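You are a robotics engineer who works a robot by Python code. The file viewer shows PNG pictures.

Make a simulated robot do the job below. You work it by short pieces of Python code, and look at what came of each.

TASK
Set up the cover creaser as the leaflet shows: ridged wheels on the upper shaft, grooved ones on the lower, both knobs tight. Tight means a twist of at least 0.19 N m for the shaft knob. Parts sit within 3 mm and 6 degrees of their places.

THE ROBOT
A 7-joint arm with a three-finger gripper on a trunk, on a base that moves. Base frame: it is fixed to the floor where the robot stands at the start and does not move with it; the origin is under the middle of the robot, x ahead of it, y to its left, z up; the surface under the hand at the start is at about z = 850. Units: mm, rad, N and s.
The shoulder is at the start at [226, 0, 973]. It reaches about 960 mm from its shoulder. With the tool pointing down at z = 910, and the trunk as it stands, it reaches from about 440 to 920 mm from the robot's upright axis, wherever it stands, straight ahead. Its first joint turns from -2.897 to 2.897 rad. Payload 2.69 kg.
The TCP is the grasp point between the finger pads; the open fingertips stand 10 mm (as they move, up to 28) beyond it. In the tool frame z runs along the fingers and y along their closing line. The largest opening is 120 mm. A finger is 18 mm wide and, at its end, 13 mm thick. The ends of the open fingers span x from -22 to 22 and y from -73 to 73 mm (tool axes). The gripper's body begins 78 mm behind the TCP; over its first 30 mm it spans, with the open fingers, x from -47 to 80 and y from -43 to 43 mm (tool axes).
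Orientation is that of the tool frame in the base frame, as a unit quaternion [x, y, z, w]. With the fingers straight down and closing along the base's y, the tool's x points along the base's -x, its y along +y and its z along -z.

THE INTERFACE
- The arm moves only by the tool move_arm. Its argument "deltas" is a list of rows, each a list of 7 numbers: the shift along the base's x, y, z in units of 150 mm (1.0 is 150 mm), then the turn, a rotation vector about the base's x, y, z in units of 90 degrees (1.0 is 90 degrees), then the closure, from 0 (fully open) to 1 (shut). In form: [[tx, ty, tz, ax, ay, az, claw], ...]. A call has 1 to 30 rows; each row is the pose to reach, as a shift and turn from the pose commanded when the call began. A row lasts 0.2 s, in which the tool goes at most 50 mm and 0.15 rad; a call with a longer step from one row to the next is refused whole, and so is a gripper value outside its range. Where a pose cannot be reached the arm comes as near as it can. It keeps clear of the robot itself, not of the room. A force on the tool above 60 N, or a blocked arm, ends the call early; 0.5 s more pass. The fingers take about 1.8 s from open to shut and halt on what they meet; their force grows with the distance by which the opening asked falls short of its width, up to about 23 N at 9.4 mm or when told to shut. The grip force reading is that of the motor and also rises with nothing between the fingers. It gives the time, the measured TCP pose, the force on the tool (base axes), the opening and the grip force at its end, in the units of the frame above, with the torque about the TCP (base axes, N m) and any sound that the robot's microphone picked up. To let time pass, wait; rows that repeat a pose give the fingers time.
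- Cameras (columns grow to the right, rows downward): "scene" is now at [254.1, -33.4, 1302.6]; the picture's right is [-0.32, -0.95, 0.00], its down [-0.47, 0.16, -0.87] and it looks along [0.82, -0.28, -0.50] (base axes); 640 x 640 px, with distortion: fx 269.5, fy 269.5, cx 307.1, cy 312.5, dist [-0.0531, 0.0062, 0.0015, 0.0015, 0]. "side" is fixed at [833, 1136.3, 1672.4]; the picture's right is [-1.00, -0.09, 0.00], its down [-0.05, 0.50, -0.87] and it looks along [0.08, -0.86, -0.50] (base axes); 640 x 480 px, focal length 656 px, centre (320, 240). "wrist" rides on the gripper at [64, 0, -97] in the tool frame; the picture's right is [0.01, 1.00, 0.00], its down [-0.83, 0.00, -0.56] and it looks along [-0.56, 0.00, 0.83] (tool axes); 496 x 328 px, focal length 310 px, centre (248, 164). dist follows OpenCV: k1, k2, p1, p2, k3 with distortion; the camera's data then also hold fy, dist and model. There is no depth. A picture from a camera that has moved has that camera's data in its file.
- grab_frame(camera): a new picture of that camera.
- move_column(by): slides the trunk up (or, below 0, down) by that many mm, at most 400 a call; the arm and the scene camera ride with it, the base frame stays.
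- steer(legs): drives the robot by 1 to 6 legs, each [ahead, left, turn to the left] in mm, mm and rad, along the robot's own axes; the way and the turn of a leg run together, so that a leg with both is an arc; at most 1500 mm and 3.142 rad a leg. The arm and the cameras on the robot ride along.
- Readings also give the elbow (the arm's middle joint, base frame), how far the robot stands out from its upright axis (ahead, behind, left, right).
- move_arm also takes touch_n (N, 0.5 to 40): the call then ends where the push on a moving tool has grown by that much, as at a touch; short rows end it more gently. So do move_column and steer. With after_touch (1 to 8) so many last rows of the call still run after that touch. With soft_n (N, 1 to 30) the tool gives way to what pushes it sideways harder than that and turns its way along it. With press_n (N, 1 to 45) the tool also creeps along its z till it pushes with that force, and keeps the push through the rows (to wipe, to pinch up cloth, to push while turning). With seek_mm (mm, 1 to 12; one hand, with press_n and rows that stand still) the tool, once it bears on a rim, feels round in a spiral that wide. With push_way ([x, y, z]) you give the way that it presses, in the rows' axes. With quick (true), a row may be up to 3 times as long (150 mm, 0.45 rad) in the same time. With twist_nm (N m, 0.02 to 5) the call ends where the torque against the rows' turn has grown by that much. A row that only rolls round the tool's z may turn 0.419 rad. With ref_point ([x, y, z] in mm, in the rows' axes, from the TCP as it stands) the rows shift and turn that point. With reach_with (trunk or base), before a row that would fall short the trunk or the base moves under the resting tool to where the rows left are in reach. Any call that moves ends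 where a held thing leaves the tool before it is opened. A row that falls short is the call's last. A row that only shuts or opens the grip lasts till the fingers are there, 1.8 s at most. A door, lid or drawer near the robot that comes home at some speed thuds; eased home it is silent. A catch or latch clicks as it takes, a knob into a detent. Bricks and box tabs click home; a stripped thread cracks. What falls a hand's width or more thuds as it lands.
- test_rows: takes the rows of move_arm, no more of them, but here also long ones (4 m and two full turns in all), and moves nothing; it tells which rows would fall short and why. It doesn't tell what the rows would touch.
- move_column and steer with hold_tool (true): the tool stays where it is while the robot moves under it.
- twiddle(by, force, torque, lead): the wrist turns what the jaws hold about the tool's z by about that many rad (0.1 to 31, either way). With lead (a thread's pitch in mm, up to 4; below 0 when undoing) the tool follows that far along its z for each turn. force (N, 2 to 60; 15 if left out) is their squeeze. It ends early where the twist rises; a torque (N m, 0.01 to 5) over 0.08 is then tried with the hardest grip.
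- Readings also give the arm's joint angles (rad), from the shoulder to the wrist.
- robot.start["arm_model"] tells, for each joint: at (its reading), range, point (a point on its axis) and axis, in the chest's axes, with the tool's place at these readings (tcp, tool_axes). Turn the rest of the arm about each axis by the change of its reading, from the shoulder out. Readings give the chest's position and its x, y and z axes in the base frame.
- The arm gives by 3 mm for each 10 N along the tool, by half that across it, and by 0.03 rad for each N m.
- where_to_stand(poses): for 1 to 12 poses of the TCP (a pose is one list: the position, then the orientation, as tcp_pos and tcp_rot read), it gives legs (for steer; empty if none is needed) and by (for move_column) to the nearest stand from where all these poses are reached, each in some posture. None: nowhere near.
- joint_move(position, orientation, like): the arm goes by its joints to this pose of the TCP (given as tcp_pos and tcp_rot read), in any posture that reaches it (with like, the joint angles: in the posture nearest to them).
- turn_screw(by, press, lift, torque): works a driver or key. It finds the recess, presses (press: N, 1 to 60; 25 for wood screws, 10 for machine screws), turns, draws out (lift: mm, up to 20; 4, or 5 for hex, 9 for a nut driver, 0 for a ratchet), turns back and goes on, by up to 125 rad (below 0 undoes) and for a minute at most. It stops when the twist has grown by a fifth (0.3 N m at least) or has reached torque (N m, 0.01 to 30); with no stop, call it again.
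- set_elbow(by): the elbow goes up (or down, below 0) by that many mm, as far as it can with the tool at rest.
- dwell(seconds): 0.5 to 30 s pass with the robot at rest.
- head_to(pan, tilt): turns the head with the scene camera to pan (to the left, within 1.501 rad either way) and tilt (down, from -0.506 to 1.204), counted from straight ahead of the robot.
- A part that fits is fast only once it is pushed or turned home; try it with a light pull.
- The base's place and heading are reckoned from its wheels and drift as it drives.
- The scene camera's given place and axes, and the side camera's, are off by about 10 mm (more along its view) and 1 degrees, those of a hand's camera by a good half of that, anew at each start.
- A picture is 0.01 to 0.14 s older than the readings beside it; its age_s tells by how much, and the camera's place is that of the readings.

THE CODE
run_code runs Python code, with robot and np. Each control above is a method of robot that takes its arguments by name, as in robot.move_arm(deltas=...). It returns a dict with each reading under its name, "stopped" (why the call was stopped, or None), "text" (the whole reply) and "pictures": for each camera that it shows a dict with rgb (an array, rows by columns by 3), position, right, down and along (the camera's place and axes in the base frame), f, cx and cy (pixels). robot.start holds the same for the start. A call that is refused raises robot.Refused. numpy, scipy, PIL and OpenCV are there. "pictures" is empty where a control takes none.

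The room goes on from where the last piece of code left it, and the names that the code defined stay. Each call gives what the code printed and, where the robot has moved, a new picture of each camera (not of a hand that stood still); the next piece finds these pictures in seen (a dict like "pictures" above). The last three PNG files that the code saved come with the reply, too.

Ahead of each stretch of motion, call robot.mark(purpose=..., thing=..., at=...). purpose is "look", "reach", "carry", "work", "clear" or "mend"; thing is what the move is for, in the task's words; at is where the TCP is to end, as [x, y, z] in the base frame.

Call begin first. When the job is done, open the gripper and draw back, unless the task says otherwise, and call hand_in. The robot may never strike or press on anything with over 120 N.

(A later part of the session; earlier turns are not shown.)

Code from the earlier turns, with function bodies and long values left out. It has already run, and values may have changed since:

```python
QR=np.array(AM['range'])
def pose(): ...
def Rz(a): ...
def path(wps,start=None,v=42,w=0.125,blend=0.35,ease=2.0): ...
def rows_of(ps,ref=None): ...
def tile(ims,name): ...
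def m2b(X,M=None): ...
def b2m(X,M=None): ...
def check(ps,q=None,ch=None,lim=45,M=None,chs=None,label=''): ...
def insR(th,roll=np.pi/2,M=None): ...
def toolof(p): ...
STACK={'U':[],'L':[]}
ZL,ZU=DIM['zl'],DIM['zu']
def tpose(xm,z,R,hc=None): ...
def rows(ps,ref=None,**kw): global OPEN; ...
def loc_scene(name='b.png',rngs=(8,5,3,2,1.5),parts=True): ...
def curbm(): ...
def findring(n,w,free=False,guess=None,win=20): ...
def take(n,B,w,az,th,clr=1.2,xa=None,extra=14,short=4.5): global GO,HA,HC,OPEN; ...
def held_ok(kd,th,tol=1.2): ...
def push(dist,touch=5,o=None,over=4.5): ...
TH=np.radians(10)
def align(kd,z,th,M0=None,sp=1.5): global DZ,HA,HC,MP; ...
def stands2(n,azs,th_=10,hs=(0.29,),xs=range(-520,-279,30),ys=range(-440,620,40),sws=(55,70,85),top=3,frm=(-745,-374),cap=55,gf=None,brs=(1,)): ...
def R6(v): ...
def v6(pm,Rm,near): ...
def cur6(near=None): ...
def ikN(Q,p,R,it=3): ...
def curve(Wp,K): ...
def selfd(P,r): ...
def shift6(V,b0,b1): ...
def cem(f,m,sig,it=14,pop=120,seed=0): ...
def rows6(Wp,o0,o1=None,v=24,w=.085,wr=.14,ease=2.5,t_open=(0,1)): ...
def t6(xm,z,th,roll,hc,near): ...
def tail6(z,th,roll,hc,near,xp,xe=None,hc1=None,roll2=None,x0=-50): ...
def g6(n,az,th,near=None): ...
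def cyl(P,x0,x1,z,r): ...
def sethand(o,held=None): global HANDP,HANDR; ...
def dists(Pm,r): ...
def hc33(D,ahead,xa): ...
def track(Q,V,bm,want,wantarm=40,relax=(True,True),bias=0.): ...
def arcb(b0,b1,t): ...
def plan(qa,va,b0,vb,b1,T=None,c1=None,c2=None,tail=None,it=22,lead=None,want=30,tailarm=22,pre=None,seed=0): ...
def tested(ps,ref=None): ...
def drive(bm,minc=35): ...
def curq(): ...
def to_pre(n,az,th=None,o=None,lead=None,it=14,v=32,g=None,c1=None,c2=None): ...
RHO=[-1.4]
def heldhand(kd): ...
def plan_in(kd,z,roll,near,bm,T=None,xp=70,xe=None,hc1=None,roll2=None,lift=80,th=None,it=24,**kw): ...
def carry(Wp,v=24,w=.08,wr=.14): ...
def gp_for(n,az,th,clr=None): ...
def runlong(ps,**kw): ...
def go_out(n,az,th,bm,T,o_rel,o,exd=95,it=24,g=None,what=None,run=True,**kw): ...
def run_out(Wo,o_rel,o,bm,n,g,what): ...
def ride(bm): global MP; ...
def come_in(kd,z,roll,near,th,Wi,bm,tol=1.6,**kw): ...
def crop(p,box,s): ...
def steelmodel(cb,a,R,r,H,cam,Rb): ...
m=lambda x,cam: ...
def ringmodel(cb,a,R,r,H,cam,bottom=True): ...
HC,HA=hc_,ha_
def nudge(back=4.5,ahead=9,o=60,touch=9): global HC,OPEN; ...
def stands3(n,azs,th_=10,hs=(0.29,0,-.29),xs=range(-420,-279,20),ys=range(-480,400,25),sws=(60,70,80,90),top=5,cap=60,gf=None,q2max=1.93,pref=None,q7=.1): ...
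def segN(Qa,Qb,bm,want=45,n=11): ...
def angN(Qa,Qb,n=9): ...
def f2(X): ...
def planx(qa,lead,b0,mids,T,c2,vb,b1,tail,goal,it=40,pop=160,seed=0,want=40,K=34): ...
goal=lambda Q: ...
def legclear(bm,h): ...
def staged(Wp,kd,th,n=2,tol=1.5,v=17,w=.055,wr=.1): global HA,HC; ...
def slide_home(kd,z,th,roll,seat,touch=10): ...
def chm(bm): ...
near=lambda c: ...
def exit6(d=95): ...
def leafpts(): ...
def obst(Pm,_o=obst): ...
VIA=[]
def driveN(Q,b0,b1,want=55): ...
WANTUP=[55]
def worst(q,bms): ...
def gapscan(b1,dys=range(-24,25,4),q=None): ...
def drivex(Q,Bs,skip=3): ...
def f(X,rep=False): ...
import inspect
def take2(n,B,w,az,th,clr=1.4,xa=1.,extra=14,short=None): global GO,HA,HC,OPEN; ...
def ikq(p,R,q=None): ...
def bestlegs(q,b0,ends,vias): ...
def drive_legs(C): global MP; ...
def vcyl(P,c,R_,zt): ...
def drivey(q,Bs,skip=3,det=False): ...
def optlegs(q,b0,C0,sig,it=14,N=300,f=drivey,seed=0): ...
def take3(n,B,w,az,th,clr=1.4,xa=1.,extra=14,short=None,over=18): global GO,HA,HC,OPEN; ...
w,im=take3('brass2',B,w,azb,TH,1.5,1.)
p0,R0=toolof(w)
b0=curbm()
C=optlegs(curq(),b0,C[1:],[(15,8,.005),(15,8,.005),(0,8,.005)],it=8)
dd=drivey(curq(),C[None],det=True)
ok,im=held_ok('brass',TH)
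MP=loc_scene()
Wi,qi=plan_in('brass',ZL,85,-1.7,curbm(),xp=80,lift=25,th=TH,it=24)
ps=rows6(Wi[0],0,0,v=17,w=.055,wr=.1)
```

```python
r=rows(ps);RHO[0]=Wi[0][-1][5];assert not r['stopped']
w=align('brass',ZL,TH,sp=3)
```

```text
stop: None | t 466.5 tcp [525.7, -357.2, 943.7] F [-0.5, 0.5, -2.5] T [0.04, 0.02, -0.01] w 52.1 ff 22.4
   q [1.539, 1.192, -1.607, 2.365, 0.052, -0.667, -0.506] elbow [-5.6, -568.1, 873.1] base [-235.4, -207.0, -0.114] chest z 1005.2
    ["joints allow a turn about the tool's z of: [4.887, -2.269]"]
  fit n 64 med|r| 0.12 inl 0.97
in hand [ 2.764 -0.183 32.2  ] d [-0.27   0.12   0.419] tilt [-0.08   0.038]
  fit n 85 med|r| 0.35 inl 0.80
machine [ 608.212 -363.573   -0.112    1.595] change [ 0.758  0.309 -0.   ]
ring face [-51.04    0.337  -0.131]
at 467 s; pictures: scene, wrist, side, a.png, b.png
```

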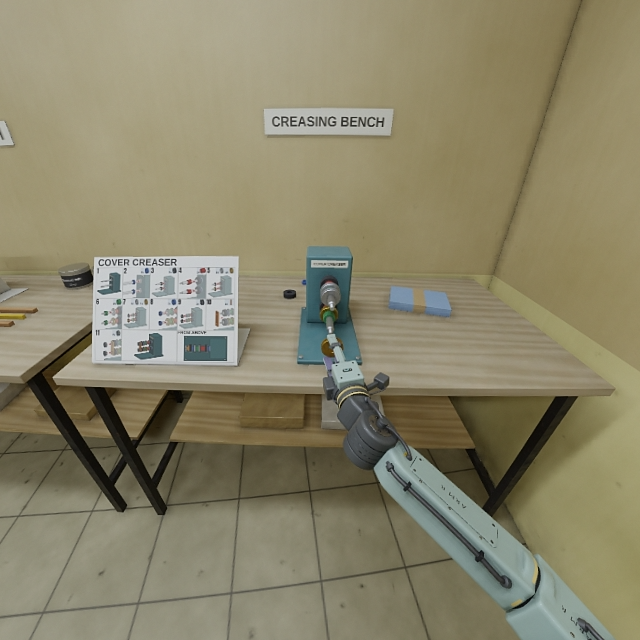

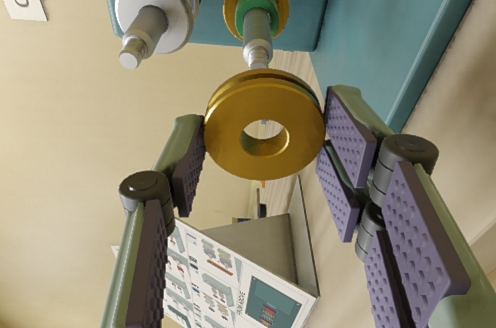

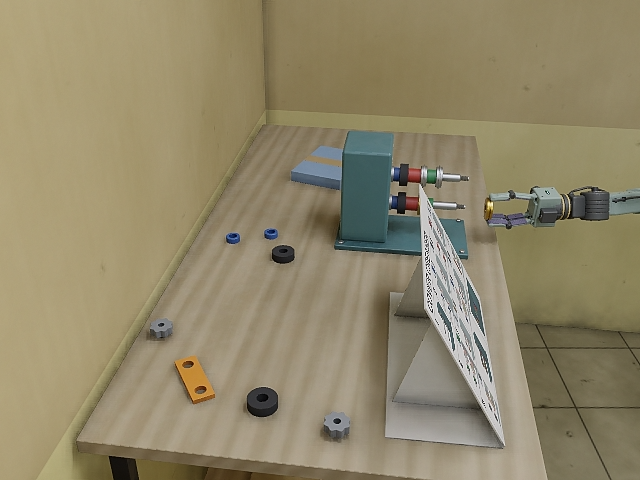

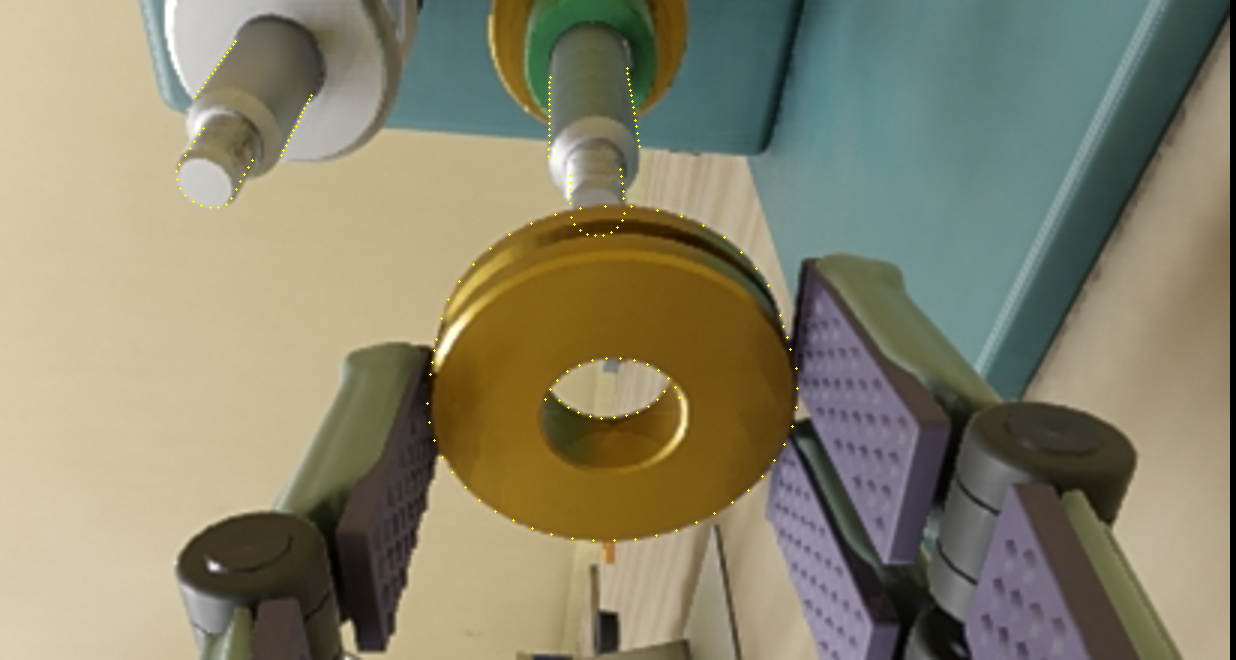

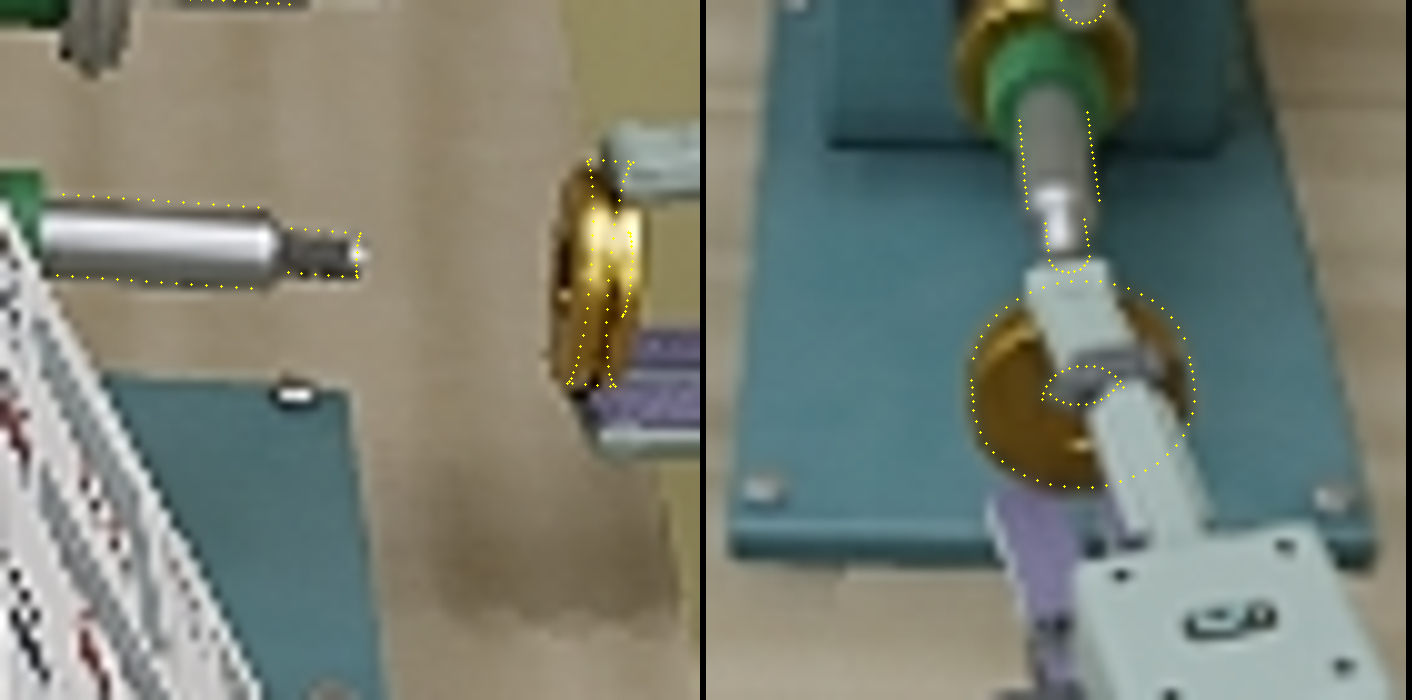

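```python
r,xm=slide_home('brass',ZL,TH,85,75.5)
```

```text
stop: stopped in row 21: the force on the tool changed by as much as was asked; the commanded pose now lies on the row's line, as far along as the tool got | t 473.9 tcp [650.8, -371.1, 944.7] F [-1.5, -0.2, -0.8] T [0.0, 0.05, -0.02] w 52.1 ff 22.6
   q [1.223, 1.223, -1.491, 1.965, 0.068, -0.562, -0.497] elbow [100.5, -553.6, 889.8] base [-235.3, -207.0, -0.114] chest z 1005.3
    ["joints allow a turn about the tool's z of: [5.061, -4.014]", "stopped in row 21: the force on the tool changed by as much as was asked; the commanded pose now lies on the row's line, as far along as the tool got"]
ring face at 75.4
at 474 s; pictures: scene, wrist, side, b.png
```

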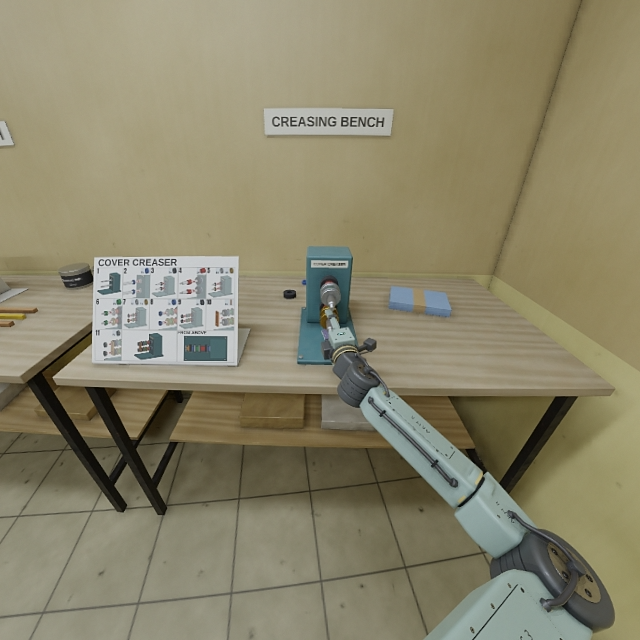

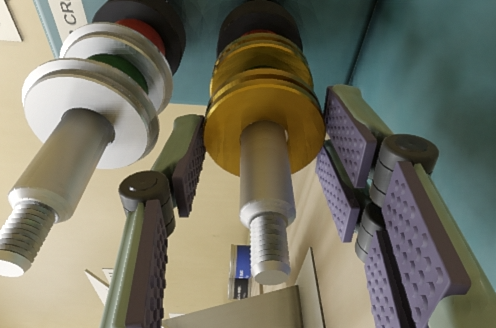

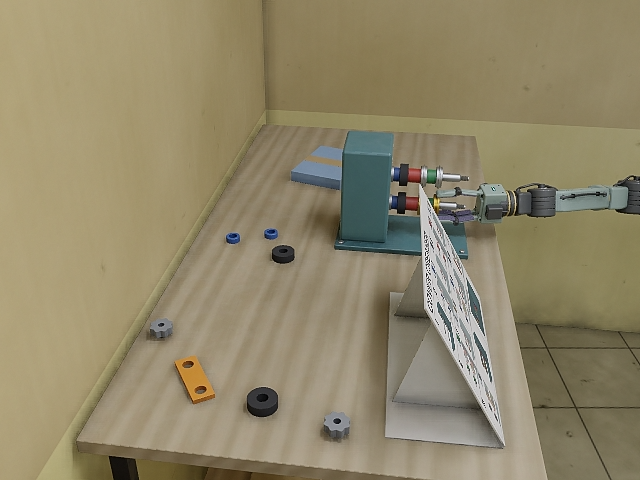

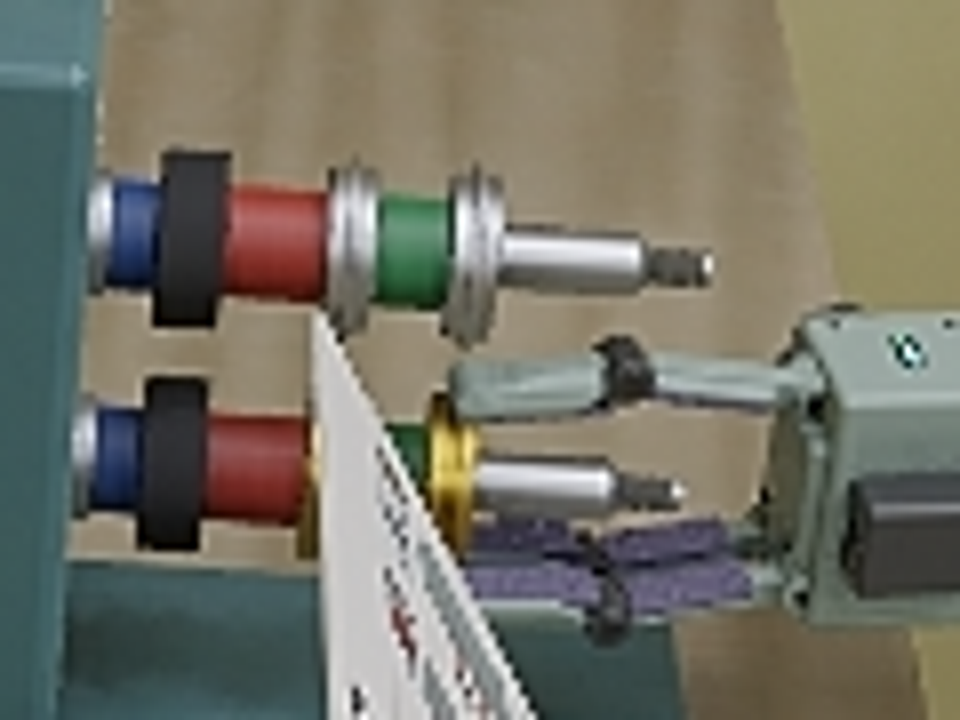

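```python
STACK['L'].append((14,27))
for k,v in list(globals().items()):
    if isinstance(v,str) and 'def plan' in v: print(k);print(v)
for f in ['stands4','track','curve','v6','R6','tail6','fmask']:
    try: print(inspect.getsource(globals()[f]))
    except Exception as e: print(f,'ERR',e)
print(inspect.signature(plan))
```

```text
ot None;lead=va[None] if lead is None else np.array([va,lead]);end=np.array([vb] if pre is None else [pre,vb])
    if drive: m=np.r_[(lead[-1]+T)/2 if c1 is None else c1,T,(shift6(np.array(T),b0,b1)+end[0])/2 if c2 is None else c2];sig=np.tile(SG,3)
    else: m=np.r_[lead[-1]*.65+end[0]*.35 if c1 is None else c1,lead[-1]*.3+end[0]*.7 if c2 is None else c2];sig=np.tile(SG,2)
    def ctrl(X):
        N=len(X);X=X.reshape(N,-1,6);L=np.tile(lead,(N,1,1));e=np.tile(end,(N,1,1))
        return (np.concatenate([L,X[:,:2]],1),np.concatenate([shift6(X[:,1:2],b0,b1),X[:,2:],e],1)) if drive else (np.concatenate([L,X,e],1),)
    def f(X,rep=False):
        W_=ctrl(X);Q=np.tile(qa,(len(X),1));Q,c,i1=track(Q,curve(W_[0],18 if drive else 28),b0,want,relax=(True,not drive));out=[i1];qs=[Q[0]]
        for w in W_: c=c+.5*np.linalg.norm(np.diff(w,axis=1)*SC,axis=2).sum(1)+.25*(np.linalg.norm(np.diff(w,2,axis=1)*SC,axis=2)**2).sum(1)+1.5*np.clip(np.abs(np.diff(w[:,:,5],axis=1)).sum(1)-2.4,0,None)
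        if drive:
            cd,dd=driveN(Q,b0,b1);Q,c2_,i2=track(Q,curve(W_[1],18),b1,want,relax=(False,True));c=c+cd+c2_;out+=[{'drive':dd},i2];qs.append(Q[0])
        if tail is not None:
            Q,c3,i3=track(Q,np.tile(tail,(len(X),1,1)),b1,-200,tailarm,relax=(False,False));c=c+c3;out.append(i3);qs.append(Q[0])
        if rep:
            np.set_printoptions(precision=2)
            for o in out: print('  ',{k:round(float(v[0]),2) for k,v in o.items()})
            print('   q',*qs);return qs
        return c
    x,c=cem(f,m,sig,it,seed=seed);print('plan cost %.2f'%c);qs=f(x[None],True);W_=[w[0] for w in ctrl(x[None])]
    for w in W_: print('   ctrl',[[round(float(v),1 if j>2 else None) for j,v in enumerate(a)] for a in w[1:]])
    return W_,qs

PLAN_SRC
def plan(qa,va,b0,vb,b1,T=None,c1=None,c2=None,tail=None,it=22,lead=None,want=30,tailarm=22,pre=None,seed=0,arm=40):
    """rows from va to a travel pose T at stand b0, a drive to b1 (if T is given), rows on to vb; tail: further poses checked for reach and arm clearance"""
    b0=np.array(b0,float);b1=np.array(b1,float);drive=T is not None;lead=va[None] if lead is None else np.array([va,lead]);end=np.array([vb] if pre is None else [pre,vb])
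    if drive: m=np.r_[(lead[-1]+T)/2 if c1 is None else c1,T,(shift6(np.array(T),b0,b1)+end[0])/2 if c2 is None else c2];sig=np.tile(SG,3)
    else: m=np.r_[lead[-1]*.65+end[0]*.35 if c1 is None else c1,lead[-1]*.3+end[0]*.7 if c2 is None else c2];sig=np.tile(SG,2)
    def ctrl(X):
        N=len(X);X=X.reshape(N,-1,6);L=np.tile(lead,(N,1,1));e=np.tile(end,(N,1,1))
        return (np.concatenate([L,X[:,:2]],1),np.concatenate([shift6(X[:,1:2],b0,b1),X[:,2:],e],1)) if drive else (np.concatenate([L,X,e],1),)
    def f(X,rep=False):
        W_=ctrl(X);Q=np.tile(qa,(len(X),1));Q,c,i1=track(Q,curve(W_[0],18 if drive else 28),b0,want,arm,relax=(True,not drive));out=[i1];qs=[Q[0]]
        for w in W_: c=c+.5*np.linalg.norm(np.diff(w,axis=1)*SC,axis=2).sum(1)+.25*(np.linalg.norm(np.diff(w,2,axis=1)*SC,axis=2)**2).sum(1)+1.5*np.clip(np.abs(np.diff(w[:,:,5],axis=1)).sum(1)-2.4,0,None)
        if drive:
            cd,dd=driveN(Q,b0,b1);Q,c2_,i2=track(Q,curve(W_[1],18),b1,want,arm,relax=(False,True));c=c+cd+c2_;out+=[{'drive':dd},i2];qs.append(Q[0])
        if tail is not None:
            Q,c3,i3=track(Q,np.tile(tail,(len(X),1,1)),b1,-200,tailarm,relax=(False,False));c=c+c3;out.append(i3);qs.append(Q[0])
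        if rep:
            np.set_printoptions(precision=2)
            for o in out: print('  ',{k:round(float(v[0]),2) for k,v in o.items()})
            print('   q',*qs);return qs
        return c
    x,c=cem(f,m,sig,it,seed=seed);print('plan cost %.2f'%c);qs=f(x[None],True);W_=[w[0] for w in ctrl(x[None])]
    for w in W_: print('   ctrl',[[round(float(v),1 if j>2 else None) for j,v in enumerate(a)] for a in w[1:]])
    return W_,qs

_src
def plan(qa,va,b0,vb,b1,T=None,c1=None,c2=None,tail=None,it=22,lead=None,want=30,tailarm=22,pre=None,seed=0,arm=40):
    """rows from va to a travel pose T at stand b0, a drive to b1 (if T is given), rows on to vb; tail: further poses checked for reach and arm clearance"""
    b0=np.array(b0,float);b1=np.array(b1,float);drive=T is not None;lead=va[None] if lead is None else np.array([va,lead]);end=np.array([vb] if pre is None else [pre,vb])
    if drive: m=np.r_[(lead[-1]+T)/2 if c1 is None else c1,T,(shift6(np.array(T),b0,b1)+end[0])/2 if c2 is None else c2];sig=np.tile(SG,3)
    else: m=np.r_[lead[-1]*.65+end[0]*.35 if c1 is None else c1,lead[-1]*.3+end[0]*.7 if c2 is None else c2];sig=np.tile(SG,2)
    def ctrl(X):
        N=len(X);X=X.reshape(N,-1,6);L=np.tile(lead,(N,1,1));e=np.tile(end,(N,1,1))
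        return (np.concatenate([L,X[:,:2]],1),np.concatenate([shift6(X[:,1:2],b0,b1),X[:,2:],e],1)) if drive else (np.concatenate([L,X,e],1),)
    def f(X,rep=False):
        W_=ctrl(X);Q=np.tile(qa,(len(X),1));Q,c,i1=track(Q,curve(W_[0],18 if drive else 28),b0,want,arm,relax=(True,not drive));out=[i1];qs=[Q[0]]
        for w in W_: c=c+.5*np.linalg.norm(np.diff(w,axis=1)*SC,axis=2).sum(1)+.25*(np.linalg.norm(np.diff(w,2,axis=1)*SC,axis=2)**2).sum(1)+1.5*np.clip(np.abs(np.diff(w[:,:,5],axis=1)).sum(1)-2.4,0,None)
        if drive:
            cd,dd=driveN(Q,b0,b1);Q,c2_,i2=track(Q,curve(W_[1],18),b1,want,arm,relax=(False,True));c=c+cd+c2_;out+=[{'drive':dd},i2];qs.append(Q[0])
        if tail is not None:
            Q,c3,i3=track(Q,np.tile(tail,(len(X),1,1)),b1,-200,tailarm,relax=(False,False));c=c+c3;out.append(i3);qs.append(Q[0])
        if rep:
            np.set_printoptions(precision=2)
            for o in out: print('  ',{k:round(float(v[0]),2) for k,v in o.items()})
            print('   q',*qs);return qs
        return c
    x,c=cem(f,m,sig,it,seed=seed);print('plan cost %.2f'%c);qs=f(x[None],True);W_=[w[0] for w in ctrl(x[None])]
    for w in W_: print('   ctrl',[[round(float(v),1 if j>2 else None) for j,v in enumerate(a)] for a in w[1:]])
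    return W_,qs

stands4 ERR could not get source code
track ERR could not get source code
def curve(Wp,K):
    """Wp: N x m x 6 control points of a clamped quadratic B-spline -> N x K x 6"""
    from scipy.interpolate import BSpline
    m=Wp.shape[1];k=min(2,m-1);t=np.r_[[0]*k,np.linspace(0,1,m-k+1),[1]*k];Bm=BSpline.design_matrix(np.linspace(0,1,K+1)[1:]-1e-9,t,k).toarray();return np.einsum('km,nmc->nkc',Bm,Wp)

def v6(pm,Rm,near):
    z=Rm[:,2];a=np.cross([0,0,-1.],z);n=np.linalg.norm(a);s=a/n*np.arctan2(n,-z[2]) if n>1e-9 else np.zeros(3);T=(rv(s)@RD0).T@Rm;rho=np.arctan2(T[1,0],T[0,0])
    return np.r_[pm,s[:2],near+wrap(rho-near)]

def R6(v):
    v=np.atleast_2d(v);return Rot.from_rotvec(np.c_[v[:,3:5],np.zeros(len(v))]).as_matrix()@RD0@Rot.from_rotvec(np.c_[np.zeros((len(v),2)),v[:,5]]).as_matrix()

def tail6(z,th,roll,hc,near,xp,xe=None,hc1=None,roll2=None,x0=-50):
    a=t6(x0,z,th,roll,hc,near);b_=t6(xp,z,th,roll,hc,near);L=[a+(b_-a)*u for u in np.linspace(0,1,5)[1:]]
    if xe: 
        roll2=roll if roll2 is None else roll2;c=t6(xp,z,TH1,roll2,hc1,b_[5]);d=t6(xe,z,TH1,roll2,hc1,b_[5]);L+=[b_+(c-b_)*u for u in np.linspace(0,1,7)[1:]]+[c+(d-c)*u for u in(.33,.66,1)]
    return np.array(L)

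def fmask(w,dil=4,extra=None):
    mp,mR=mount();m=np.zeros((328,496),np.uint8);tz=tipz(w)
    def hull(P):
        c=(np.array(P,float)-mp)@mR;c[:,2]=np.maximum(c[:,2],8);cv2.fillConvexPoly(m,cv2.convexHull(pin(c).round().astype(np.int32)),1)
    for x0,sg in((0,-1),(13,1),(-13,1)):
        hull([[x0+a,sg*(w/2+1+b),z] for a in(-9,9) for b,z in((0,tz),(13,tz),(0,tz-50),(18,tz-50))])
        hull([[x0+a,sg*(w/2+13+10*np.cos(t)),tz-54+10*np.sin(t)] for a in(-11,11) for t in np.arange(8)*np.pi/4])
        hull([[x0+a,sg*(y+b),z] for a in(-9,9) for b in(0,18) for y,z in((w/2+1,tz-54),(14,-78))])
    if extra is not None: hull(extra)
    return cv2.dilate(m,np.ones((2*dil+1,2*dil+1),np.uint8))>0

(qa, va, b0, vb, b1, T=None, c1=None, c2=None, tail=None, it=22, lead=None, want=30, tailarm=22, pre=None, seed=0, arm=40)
at 474 s; pictures: none, as the robot has not moved
```

```python
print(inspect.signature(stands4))
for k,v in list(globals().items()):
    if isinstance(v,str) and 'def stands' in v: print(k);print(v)
WANTUP[0]=55
import time;t0=time.time()
for n in('blue2','blueF'):
    print(n);stands4(n,(0,20,45,70),TH,(0,.15,.3),range(-480,-270,40),range(-460,-150,40),(-1.2,-.8,-.4),8);print(time.time()-t0)
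```

```text
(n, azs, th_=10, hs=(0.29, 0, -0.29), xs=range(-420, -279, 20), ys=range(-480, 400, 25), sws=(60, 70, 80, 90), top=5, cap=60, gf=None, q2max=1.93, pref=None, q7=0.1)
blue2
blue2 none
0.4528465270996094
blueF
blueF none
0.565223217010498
at 474 s; pictures: none, as the robot has not moved
```

```python
t0=time.time()
for n in('blue2','blueF'):
    print(n);o=stands4(n,(0,20,45,70),10,(0,.15,.3),range(-480,-270,30),range(-460,-130,30),(-60,-70,-80,-90),8);print(time.time()-t0)
```

```text
blue2
blue2 az,h,bx,by,sw (70, 0.15, -300, -400, -90) arm 66 (13) hand 104 [ 0.07  1.71 -1.49  1.05  1.67 -1.54 -0.08]
blue2 az,h,bx,by,sw (70, 0.15, -300, -400, -70) arm 64 (13) hand 104 [ 0.06  1.89 -1.79  1.05  1.98 -1.37 -0.12]
blue2 az,h,bx,by,sw (70, 0.15, -300, -400, -80) arm 65 (13) hand 104 [ 0.07  1.8  -1.64  1.05  1.82 -1.45 -0.09]
blue2 az,h,bx,by,sw (70, 0.15, -300, -340, -80) arm 67 (13) hand 104 [ 0.25  1.81 -1.61  1.24  1.83 -1.44 -0.08]
blue2 az,h,bx,by,sw (70, 0.15, -300, -340, -70) arm 66 (13) hand 104 [ 0.24  1.92 -1.75  1.24  1.98 -1.34 -0.11]
blue2 az,h,bx,by,sw (70, 0.15, -300, -370, -90) arm 68 (13) hand 104 [ 0.16  1.71 -1.48  1.15  1.68 -1.54 -0.06]
blue2 az,h,bx,by,sw (70, 0.15, -300, -370, -80) arm 67 (13) hand 104 [ 0.16  1.81 -1.62  1.15  1.82 -1.45 -0.08]
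blue2 az,h,bx,by,sw (70, 0.15, -300, -370, -70) arm 65 (13) hand 104 [ 0.15  1.9  -1.77  1.15  1.98 -1.36 -0.11]
3.2336854934692383
blueF
blueF az,h,bx,by,sw (45, 0, -300, -250, -90) arm 62 (16) hand 59 [-0.02  1.72 -1.5   0.88  1.62 -1.54  0.12]
blueF az,h,bx,by,sw (45, 0, -300, -190, -90) arm 63 (16) hand 59 [ 0.15  1.71 -1.49  1.06  1.63 -1.54  0.13]
blueF az,h,bx,by,sw (45, 0, -300, -220, -90) arm 64 (16) hand 59 [ 0.07  1.72 -1.49  0.98  1.63 -1.54  0.13]
blueF az,h,bx,by,sw (45, 0, -300, -220, -80) arm 61 (16) hand 59 [ 0.07  1.8  -1.65  0.98  1.78 -1.46  0.12]
blueF az,h,bx,by,sw (45, 0, -300, -190, -80) arm 60 (16) hand 59 [ 0.15  1.8  -1.64  1.06  1.78 -1.45  0.12]
blueF az,h,bx,by,sw (45, 0, -300, -160, -90) arm 61 (16) hand 59 [ 0.23  1.71 -1.48  1.13  1.64 -1.54  0.12]
blueF az,h,bx,by,sw (45, 0.15, -300, -220, -90) arm 61 (16) hand 59 [ 0.31  1.71 -1.49  1.05  1.63 -1.54  0.12]
blueF az,h,bx,by,sw (45, 0.15, -300, -250, -90) arm 62 (16) hand 59 [ 0.22  1.72 -1.49  0.97  1.63 -1.54  0.12]
3.996915340423584
at 474 s; pictures: none, as the robot has not moved
```

```python
o=stands4('blue2',(45,55,65),10,(.15,),(-300,-320),(-320,-300,-280),(-80,-90),6)
VIA[:]=[(-790,-190,.08)];bm=(-305,-300,.15)
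Wo,g=go_out('blue2',60,TH,bm,(-110,60,985,.2,-.6,-1.2),61,48,exd=55,run=False,it=26)
```

```text
blue2 az,h,bx,by,sw (55, 0.15, -300, -320, -90) arm 60 (13) hand 104 [ 0.3   1.71 -1.46  1.33  1.64 -1.54  0.23]
blue2 az,h,bx,by,sw (65, 0.15, -300, -320, -90) arm 65 (13) hand 104 [ 0.3   1.71 -1.46  1.31  1.67 -1.54  0.04]
blue2 az,h,bx,by,sw (65, 0.15, -300, -280, -80) arm 63 (13) hand 104 [ 0.42  1.82 -1.58  1.4   1.82 -1.43  0.  ]
blue2 az,h,bx,by,sw (65, 0.15, -300, -280, -90) arm 64 (13) hand 104 [ 0.41  1.71 -1.45  1.4   1.69 -1.54  0.02]
blue2 az,h,bx,by,sw (65, 0.15, -300, -320, -80) arm 64 (13) hand 104 [ 0.31  1.82 -1.6   1.31  1.81 -1.43  0.02]
blue2 az,h,bx,by,sw (65, 0.15, -300, -300, -90) arm 65 (13) hand 104 [ 0.36  1.71 -1.46  1.36  1.68 -1.54  0.03]
plan cost 2.77
   {'arm': 92.18, 'hand': 7.39, 'short': 1.77, 'mg': 0.26, 'self': 56.35, 'len': 169.51, 'step': 0.12}
   {'drive': 56.87}
   {'arm': 55.22, 'hand': 58.6, 'short': 0.0, 'mg': 0.19, 'self': 62.99, 'len': 239.35, 'step': 0.07}
   {'arm': 61.34, 'hand': 2.4, 'short': 0.0, 'mg': 0.23, 'self': 89.31, 'len': 58.0, 'step': 0.04}
   q [ 1.21  1.5  -1.19  2.26  1.12 -1.33  0.09] [ 0.34  1.71 -1.3   1.32  1.62 -1.69  0.11] [ 0.34  1.63 -1.36  1.35  1.56 -1.62  0.12]
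   ctrl [[-11, -12, 946, 0.3, -1.5, -1.8], [-58, 17, 929, 0.3, -1.3, -1.6], [-109, 46, 965, 0.2, -0.8, -0.9]]
   ctrl [[454, -69, 952, 0.3, -0.4, -1.0], [459, 35, 940, 0.2, -0.1, -1.0]]
at 474 s; pictures: none, as the robot has not moved
```

```python
def ride(bm,minc=35):
    global MP
    d=driveN(curq()[None],curbm(),np.array(bm,float))[1][0];print('drive clearance %.0f'%d);assert d>=minc
    drive_legs(np.array([curbm()]+list(VIA)+[bm],float));MP=loc_scene();print('stand',curbm())
run_out(Wo,61,48,bm,'blue2',g,'grooved wheel')
VIA[:]=[]
```

```text
stop: None | t 477.4 tcp [505.4, -306.4, 965.1] F [0.9, -0.3, -0.6] T [0.01, 0.0, 0.01] w 47.9 ff 0.0
   q [1.229, 1.494, -1.194, 2.272, 1.117, -1.321, 0.084] elbow [103.6, -576.6, 992.9] base [-235.4, -207.0, -0.114] chest z 1007.8
    ["joints allow a turn about the tool's z of: [3.491, -2.793]"]
drive clearance 55
legs [[55.982, -253.482, 0.082], [469.27, -164.959, 0.07]]
stop: None | t 482.7 tcp [1011.8, -612.6, 967.4] F [0.2, -0.3, -0.9] T [0.02, 0.01, 0.0] w 47.9 ff 0.0
   q [1.227, 1.496, -1.192, 2.271, 1.119, -1.321, 0.084] elbow [652.9, -937.5, 994.7] base [263.5, -622.7, 0.035] chest z 1008.2
  fit n 63 med|r| 0.19 inl 0.68
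scene: machine [ 602.993 -361.67    -0.132] change [-5.219  1.904 -0.019]
stand [-302.247 -303.379    0.167]
at 483 s; pictures: scene, wrist, side, b.png
```

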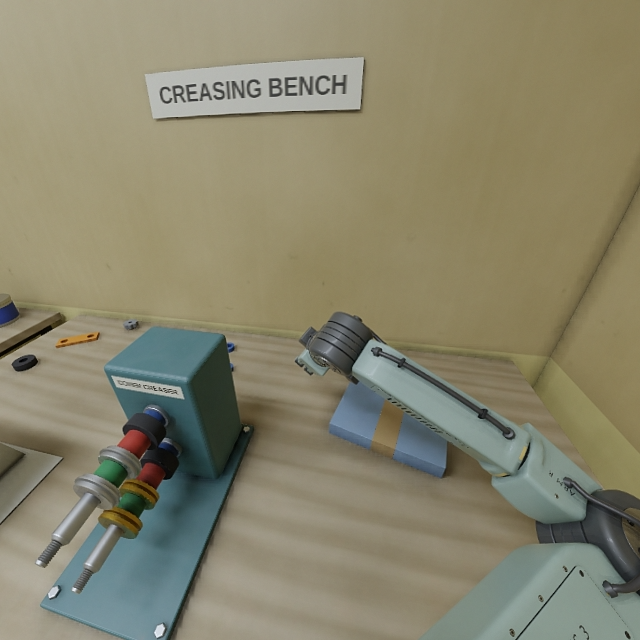

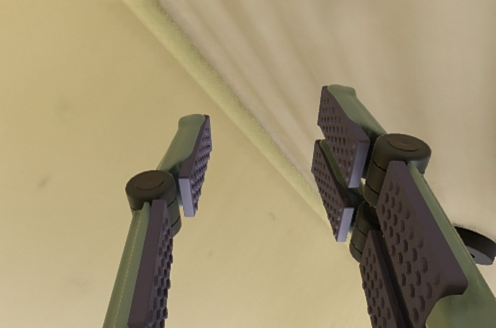

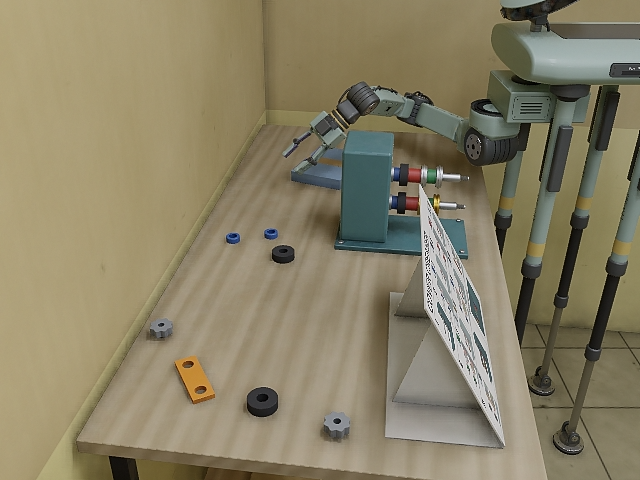

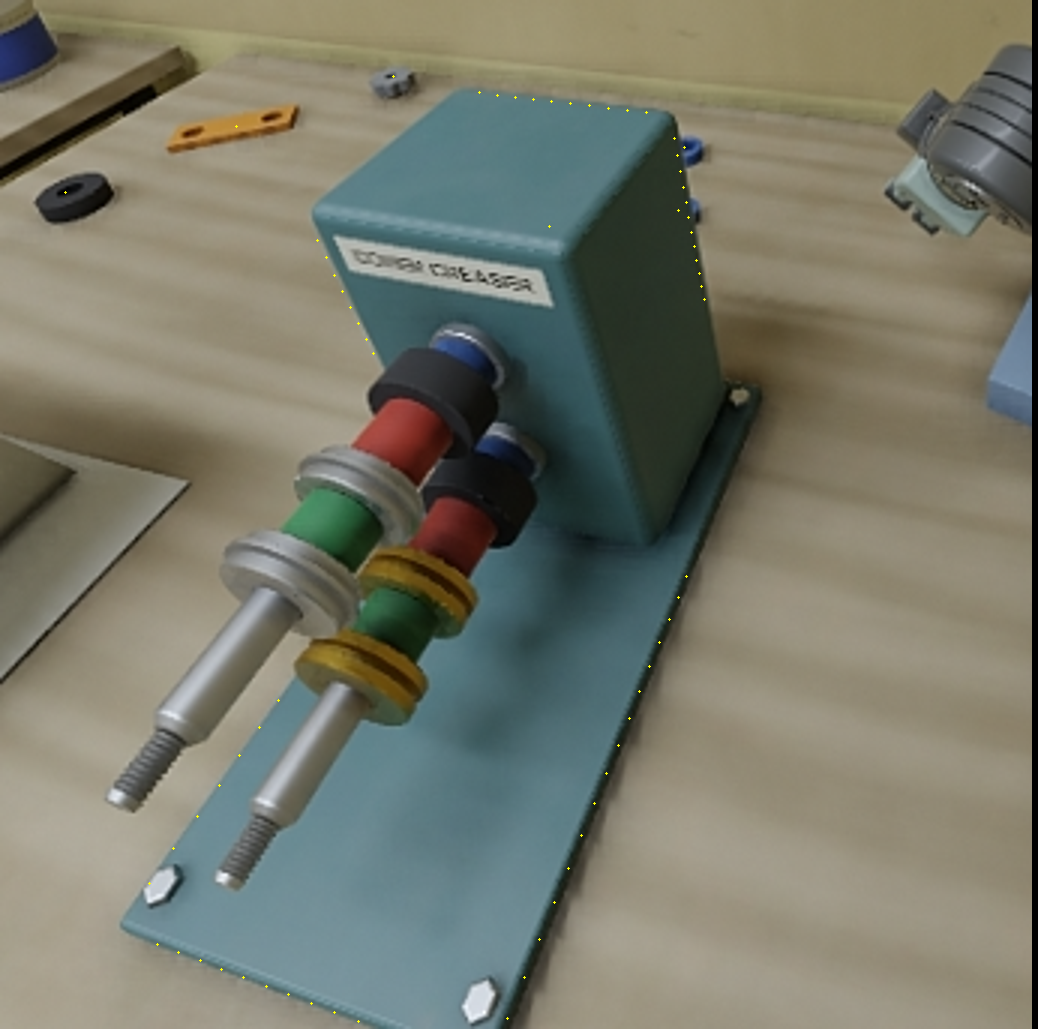

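```python
w=to_pre('blue2',60,TH,48);B,im=findring('blue2',w);tile([im],'c.png');print(b2m(B),worst(curq(),[curbm()]))
```

```text
plan cost 1.42
   {'arm': 46.46, 'hand': 49.22, 'short': 0.0, 'mg': 0.19, 'self': 61.88, 'len': 234.9, 'step': 0.06}
   {'arm': 62.16, 'hand': 1.25, 'short': 0.0, 'mg': 0.23, 'self': 89.31, 'len': 58.0, 'step': 0.04}
   q [ 0.36  1.7  -1.3   1.34  1.62 -1.69  0.12] [ 0.36  1.62 -1.36  1.36  1.56 -1.62  0.12]
   ctrl [[446, -115, 958, 0.2, -0.6, -1.1], [453, -34, 948, 0.2, -0.3, -1.1], [459, 35, 940, 0.2, -0.1, -1.0]]
stop: None | t 485.3 tcp [1063.5, -388.3, 938.3] F [-0.2, 0.6, 0.0] T [0.02, -0.02, 0.03] w 47.9 ff 0.0
   q [0.37, 1.696, -1.288, 1.36, 1.614, -1.698, 0.134] elbow [837.9, -699.3, 1062.7] base [264.0, -622.8, 0.035] chest z 1005.9
    ["joints allow a turn about the tool's z of: [2.793, -3.142]"]
  fit n 81 med|r| 0.10 inl 0.98
blue2 at [1074.74 -376.06   16.95   10.19   12.38  850.02] shift [3.26 0.22]
[469.55  47.73 850.02] {'table': (59, 45, -302), 'housing': (66, 13, -302)}
at 485 s; pictures: scene, wrist, side, c.png
```

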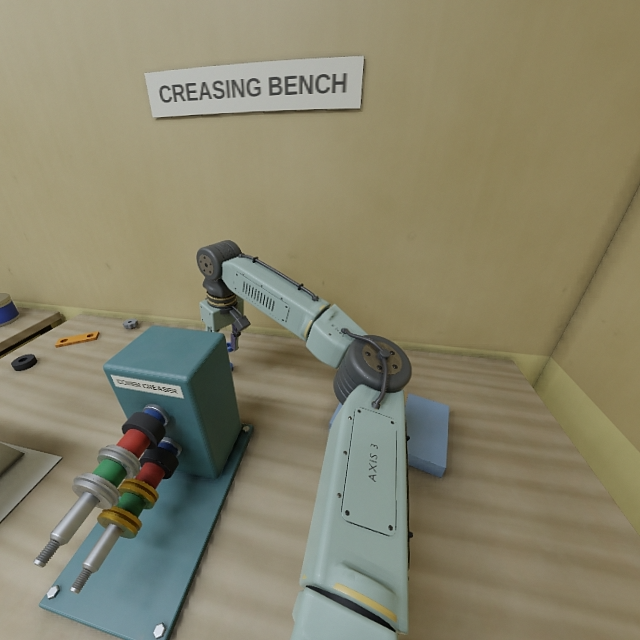

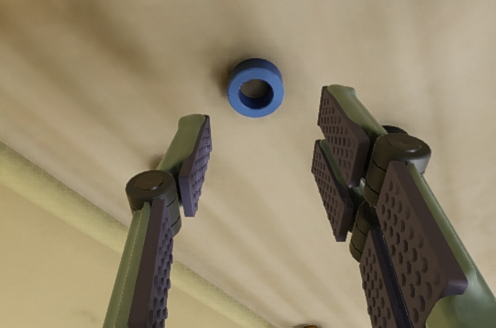

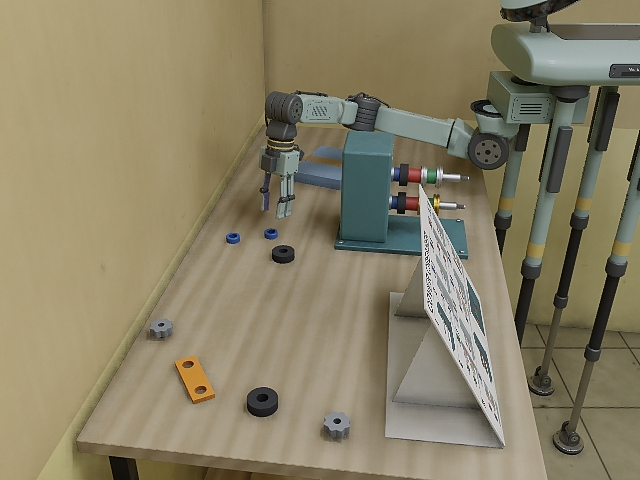

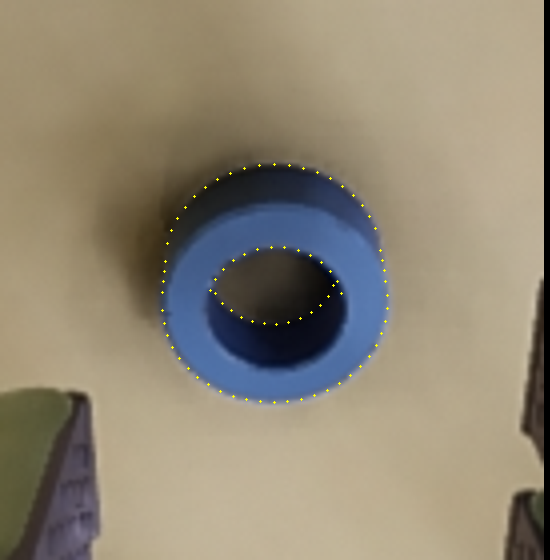

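```python
w,im=take('blue2',B,w,np.radians(60)+MP[2],TH,1.5,1.,14,short=None);tile([im],'c.png');print(HC)
```

```text
stop: None | t 487.6 tcp [1072.7, -379.6, 882.1] F [-0.3, -0.1, -0.4] T [-0.04, 0.02, -0.02] w 33.1 ff 23.4
   q [0.361, 1.632, -1.353, 1.365, 1.56, -1.627, 0.122] elbow [839.3, -696.6, 1031.9] base [264.0, -622.8, 0.035] chest z 1002.4
    ["joints allow a turn about the tool's z of: [2.793, -2.967]"]
  fit n 63 med|r| 0.11 inl 0.95
in hand [ 2.638  0.267 31.887] d [ 0.745  0.267 -1.181] tilt [-0.172  0.527]
[ 2.638  0.267 31.887]
at 488 s; pictures: scene, wrist, side, c.png
```

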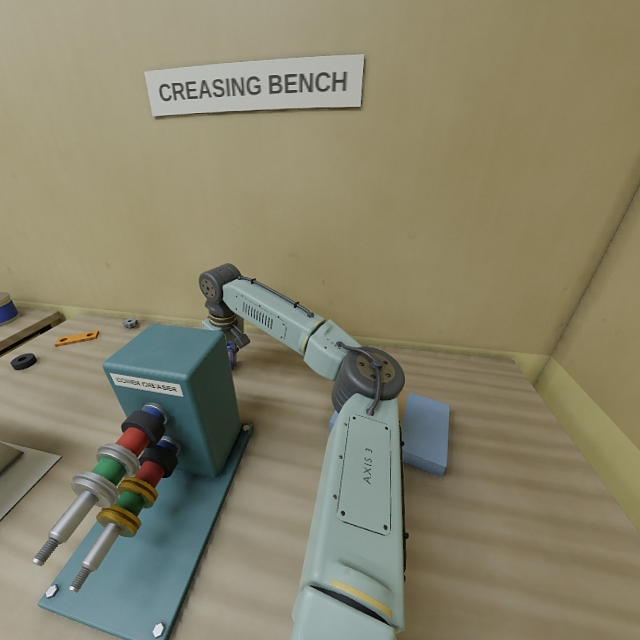

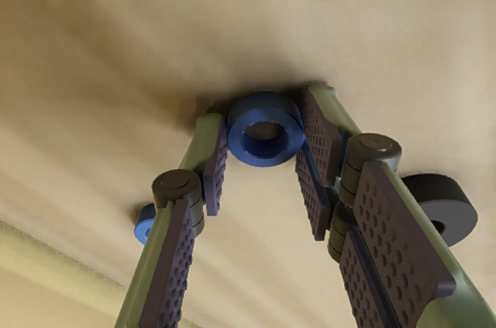

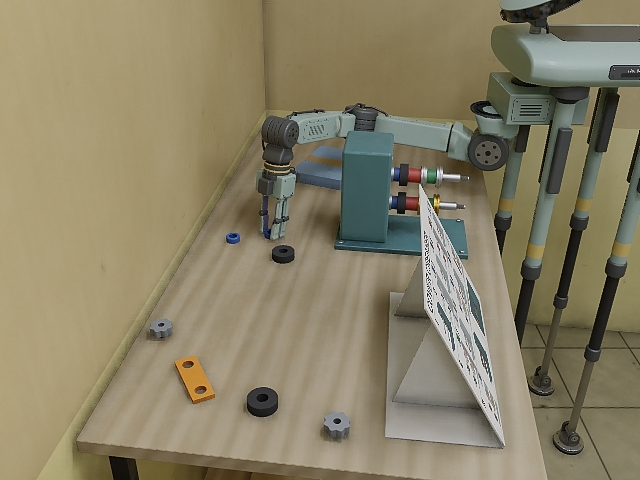

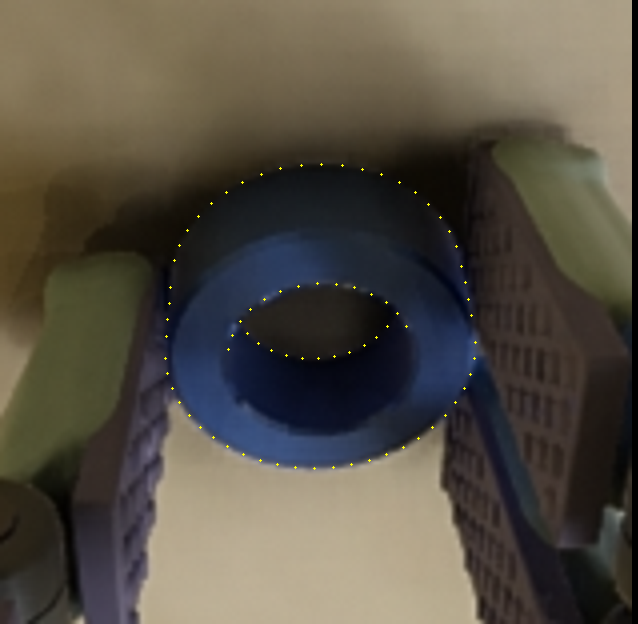

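```python
heldhand('blue');p0,R0=toolof(w);b0=curbm();pm0=b2m(p0)
tgt=m2b([492,-172,p0[2]+10]);ps=path([(p0+[0,0,10]+.06*(tgt-p0)*[1,1,0],R0,0),(tgt,R0,0)],start=(p0,R0,0),v=19,ease=2.5)
q=check(ps,lim=60);print(robot.test_rows(deltas=rows_of(ps,(p0,R0)))['text']);print([b2m(p).round().tolist() for p,_,_ in ps[:5]])
for by in(-300,-290,-280,-270):
    C=np.array([b0,(-825,by,b0[2])]);print(by,{k:int(v[0]) for k,v in drivey(q,C[None],det=True).items() if v[0]<80})
```

```text
n 15 err 0.0 q [ 0.81  1.6  -1.28  1.54  1.61 -1.69 -0.15] margin [2.05 0.52 1.22 1.03 1.25 0.32 2.85] maxstep 0.04 elbow [ 770. -843. 1021.] {('table', 'knuckle'): (46, 0), ('paper', 'knuckle'): (53, 14)}
every row is in reach
[[468.0, 42.0, 885.0], [469.0, 34.0, 891.0], [471.0, 18.0, 893.0], [473.0, 0.0, 893.0], [475.0, -18.0, 893.0]]
-300 {'housing': 69, 'baseplate': 45, 'paper': 40}
-290 {'housing': 63, 'baseplate': 36, 'paper': 41}
-280 {'housing': 58, 'baseplate': 27, 'paper': 41}
-270 {'housing': 52, 'baseplate': 19, 'paper': 42}
at 488 s; pictures: scene, wrist, side
```

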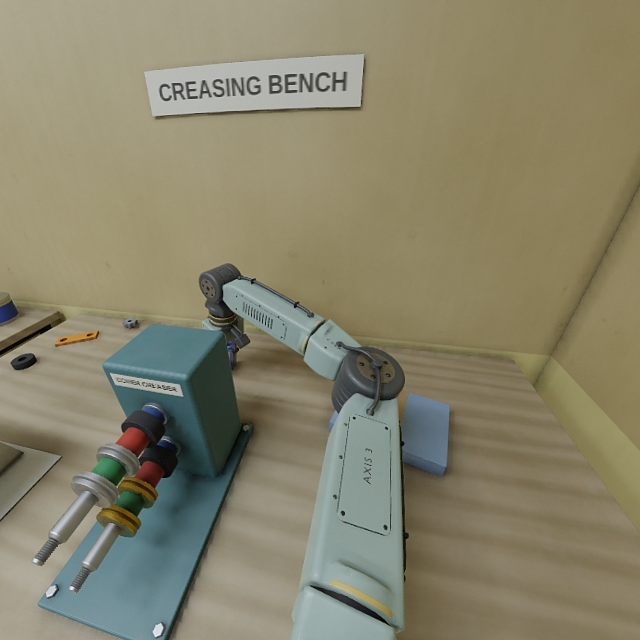

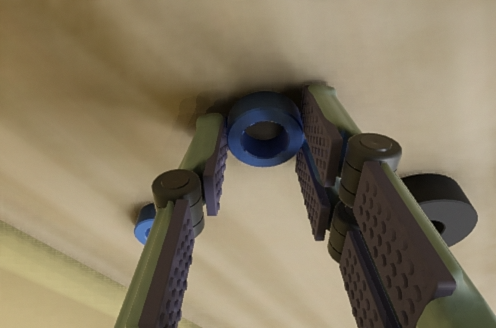

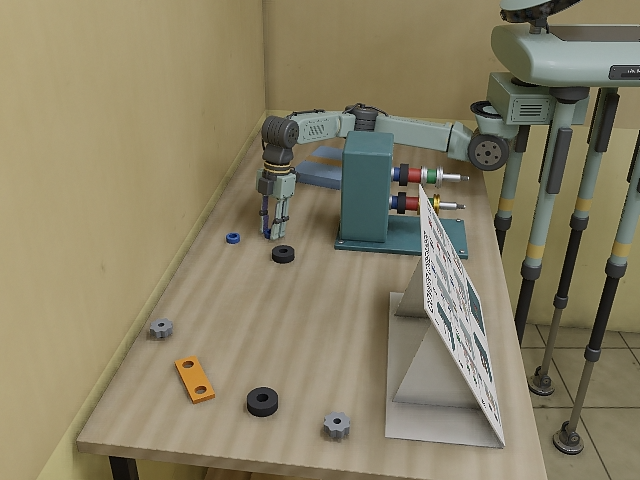

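```python
ps=path([(p0+[0,0,11],R0,0),(tgt,R0,0)],start=(p0,R0,0),v=19,ease=2.5);print([b2m(p).round().tolist() for p,_,_ in ps[:5]])
def pre_plan(q,v,b0,b1,z,xp,near=-1.7,roll=85,th=TH,lift=25,it=16,**kw):
    va=shift6(np.array(v),np.array(b0,float),np.array(b1,float));up=va.copy();up[2]+=lift
    return plan(q,va,b1,t6(-50,z,th,np.radians(roll),HC,near),b1,lead=up if lift else None,tail=tail6(z,th,np.radians(roll),HC,near,xp),it=it,**kw)
v=v6(b2m(tgt),Rz(-MP[2])@R0,RHO[0]);b1=(-825,-296,b0[2])
Wi,qi=pre_plan(q,v,b0,b1,ZL,66)
```

```text
[[468.0, 44.0, 886.0], [469.0, 41.0, 894.0], [470.0, 24.0, 894.0], [472.0, 6.0, 894.0], [474.0, -13.0, 894.0]]
plan cost 1.62
   {'arm': 177.19, 'hand': 6.73, 'short': 0.0, 'mg': 0.19, 'self': 62.23, 'len': 190.5, 'step': 0.16}
   {'arm': 88.23, 'hand': -27.97, 'short': 0.0, 'mg': 0.26, 'self': 70.26, 'len': 116.0, 'step': 0.09}
   q [ 0.63  1.73 -1.81  2.27 -0.   -1.61  0.2 ] [ 0.61  1.72 -1.82  1.94 -0.01 -1.3   0.21]
   ctrl [[-31, -165, 918, 0.1, -0.1, -1.1], [-43, -118, 920, 0.1, -0.4, -1.3], [-60, -60, 930, 0.2, -0.9, -1.6], [-82, -3, 945, 0.3, -1.5, -1.8]]
at 488 s; pictures: none, as the robot has not moved
```

```python
robot.mark(purpose='carry',thing='blue spacer to the lower shaft',at=[float(v) for v in tpose(-50,ZL,insR(TH,np.radians(85)))])
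r=rows(ps,(p0,R0));assert not r['stopped'];ok,im=held_ok('blue',TH,1.6);tile([im],'c.png');assert ok
C=np.array([curbm(),b1]);dd=drivey(curq(),C[None],det=True);print({k:int(v[0]) for k,v in dd.items() if v[0]<80});assert min(v[0] for v in dd.values())>28
r=drive_legs(C);ok,im=held_ok('blue',TH,1.6);tile([im],'c.png');MP=loc_scene();print(ok,curbm(),b2m(pose()[0]))
```

```text
stop: None | t 491.1 tcp [1066.4, -598.0, 890.0] F [0.2, -0.6, -0.4] T [-0.02, -0.02, -0.01] w 33.1 ff 23.2
   q [0.812, 1.585, -1.271, 1.541, 1.6, -1.698, -0.148] elbow [769.3, -840.9, 1016.3] base [264.0, -622.8, 0.035] chest z 1001.0
    ["joints allow a turn about the tool's z of: [3.142, -2.793]"]
  fit n 63 med|r| 0.15 inl 0.92
in hand [ 2.49   0.197 32.118] d [-0.148 -0.07   0.23 ] tilt [-0.082 -0.1  ]
held: edge points 62
{'housing': 67, 'baseplate': 42, 'paper': 39}
legs [[-514.77, 94.18, 0.0]]
stop: None | t 494.3 tcp [557.6, -528.7, 891.9] F [-0.6, -0.6, -0.7] T [0.01, -0.01, 0.02] w 33.1 ff 23.0
   q [0.815, 1.623, -1.286, 1.531, 1.639, -1.684, -0.15] elbow [253.7, -772.7, 1019.8] base [-245.3, -549.4, 0.022] chest z 991.1
  fit n 63 med|r| 0.15 inl 0.95
in hand [ 2.405  0.245 32.103] d [-0.234 -0.022  0.216] tilt [ 0.529 -0.238]
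held: edge points 62
  fit n 61 med|r| 0.06 inl 0.98
scene: machine [ 609.164 -369.687   -0.132] change [ 6.171 -8.017  0.   ]
True [-823.474 -290.337    0.154] [ -30.241 -164.406  891.9  ]
at 494 s; pictures: scene, wrist, side, c.png, b.png
```

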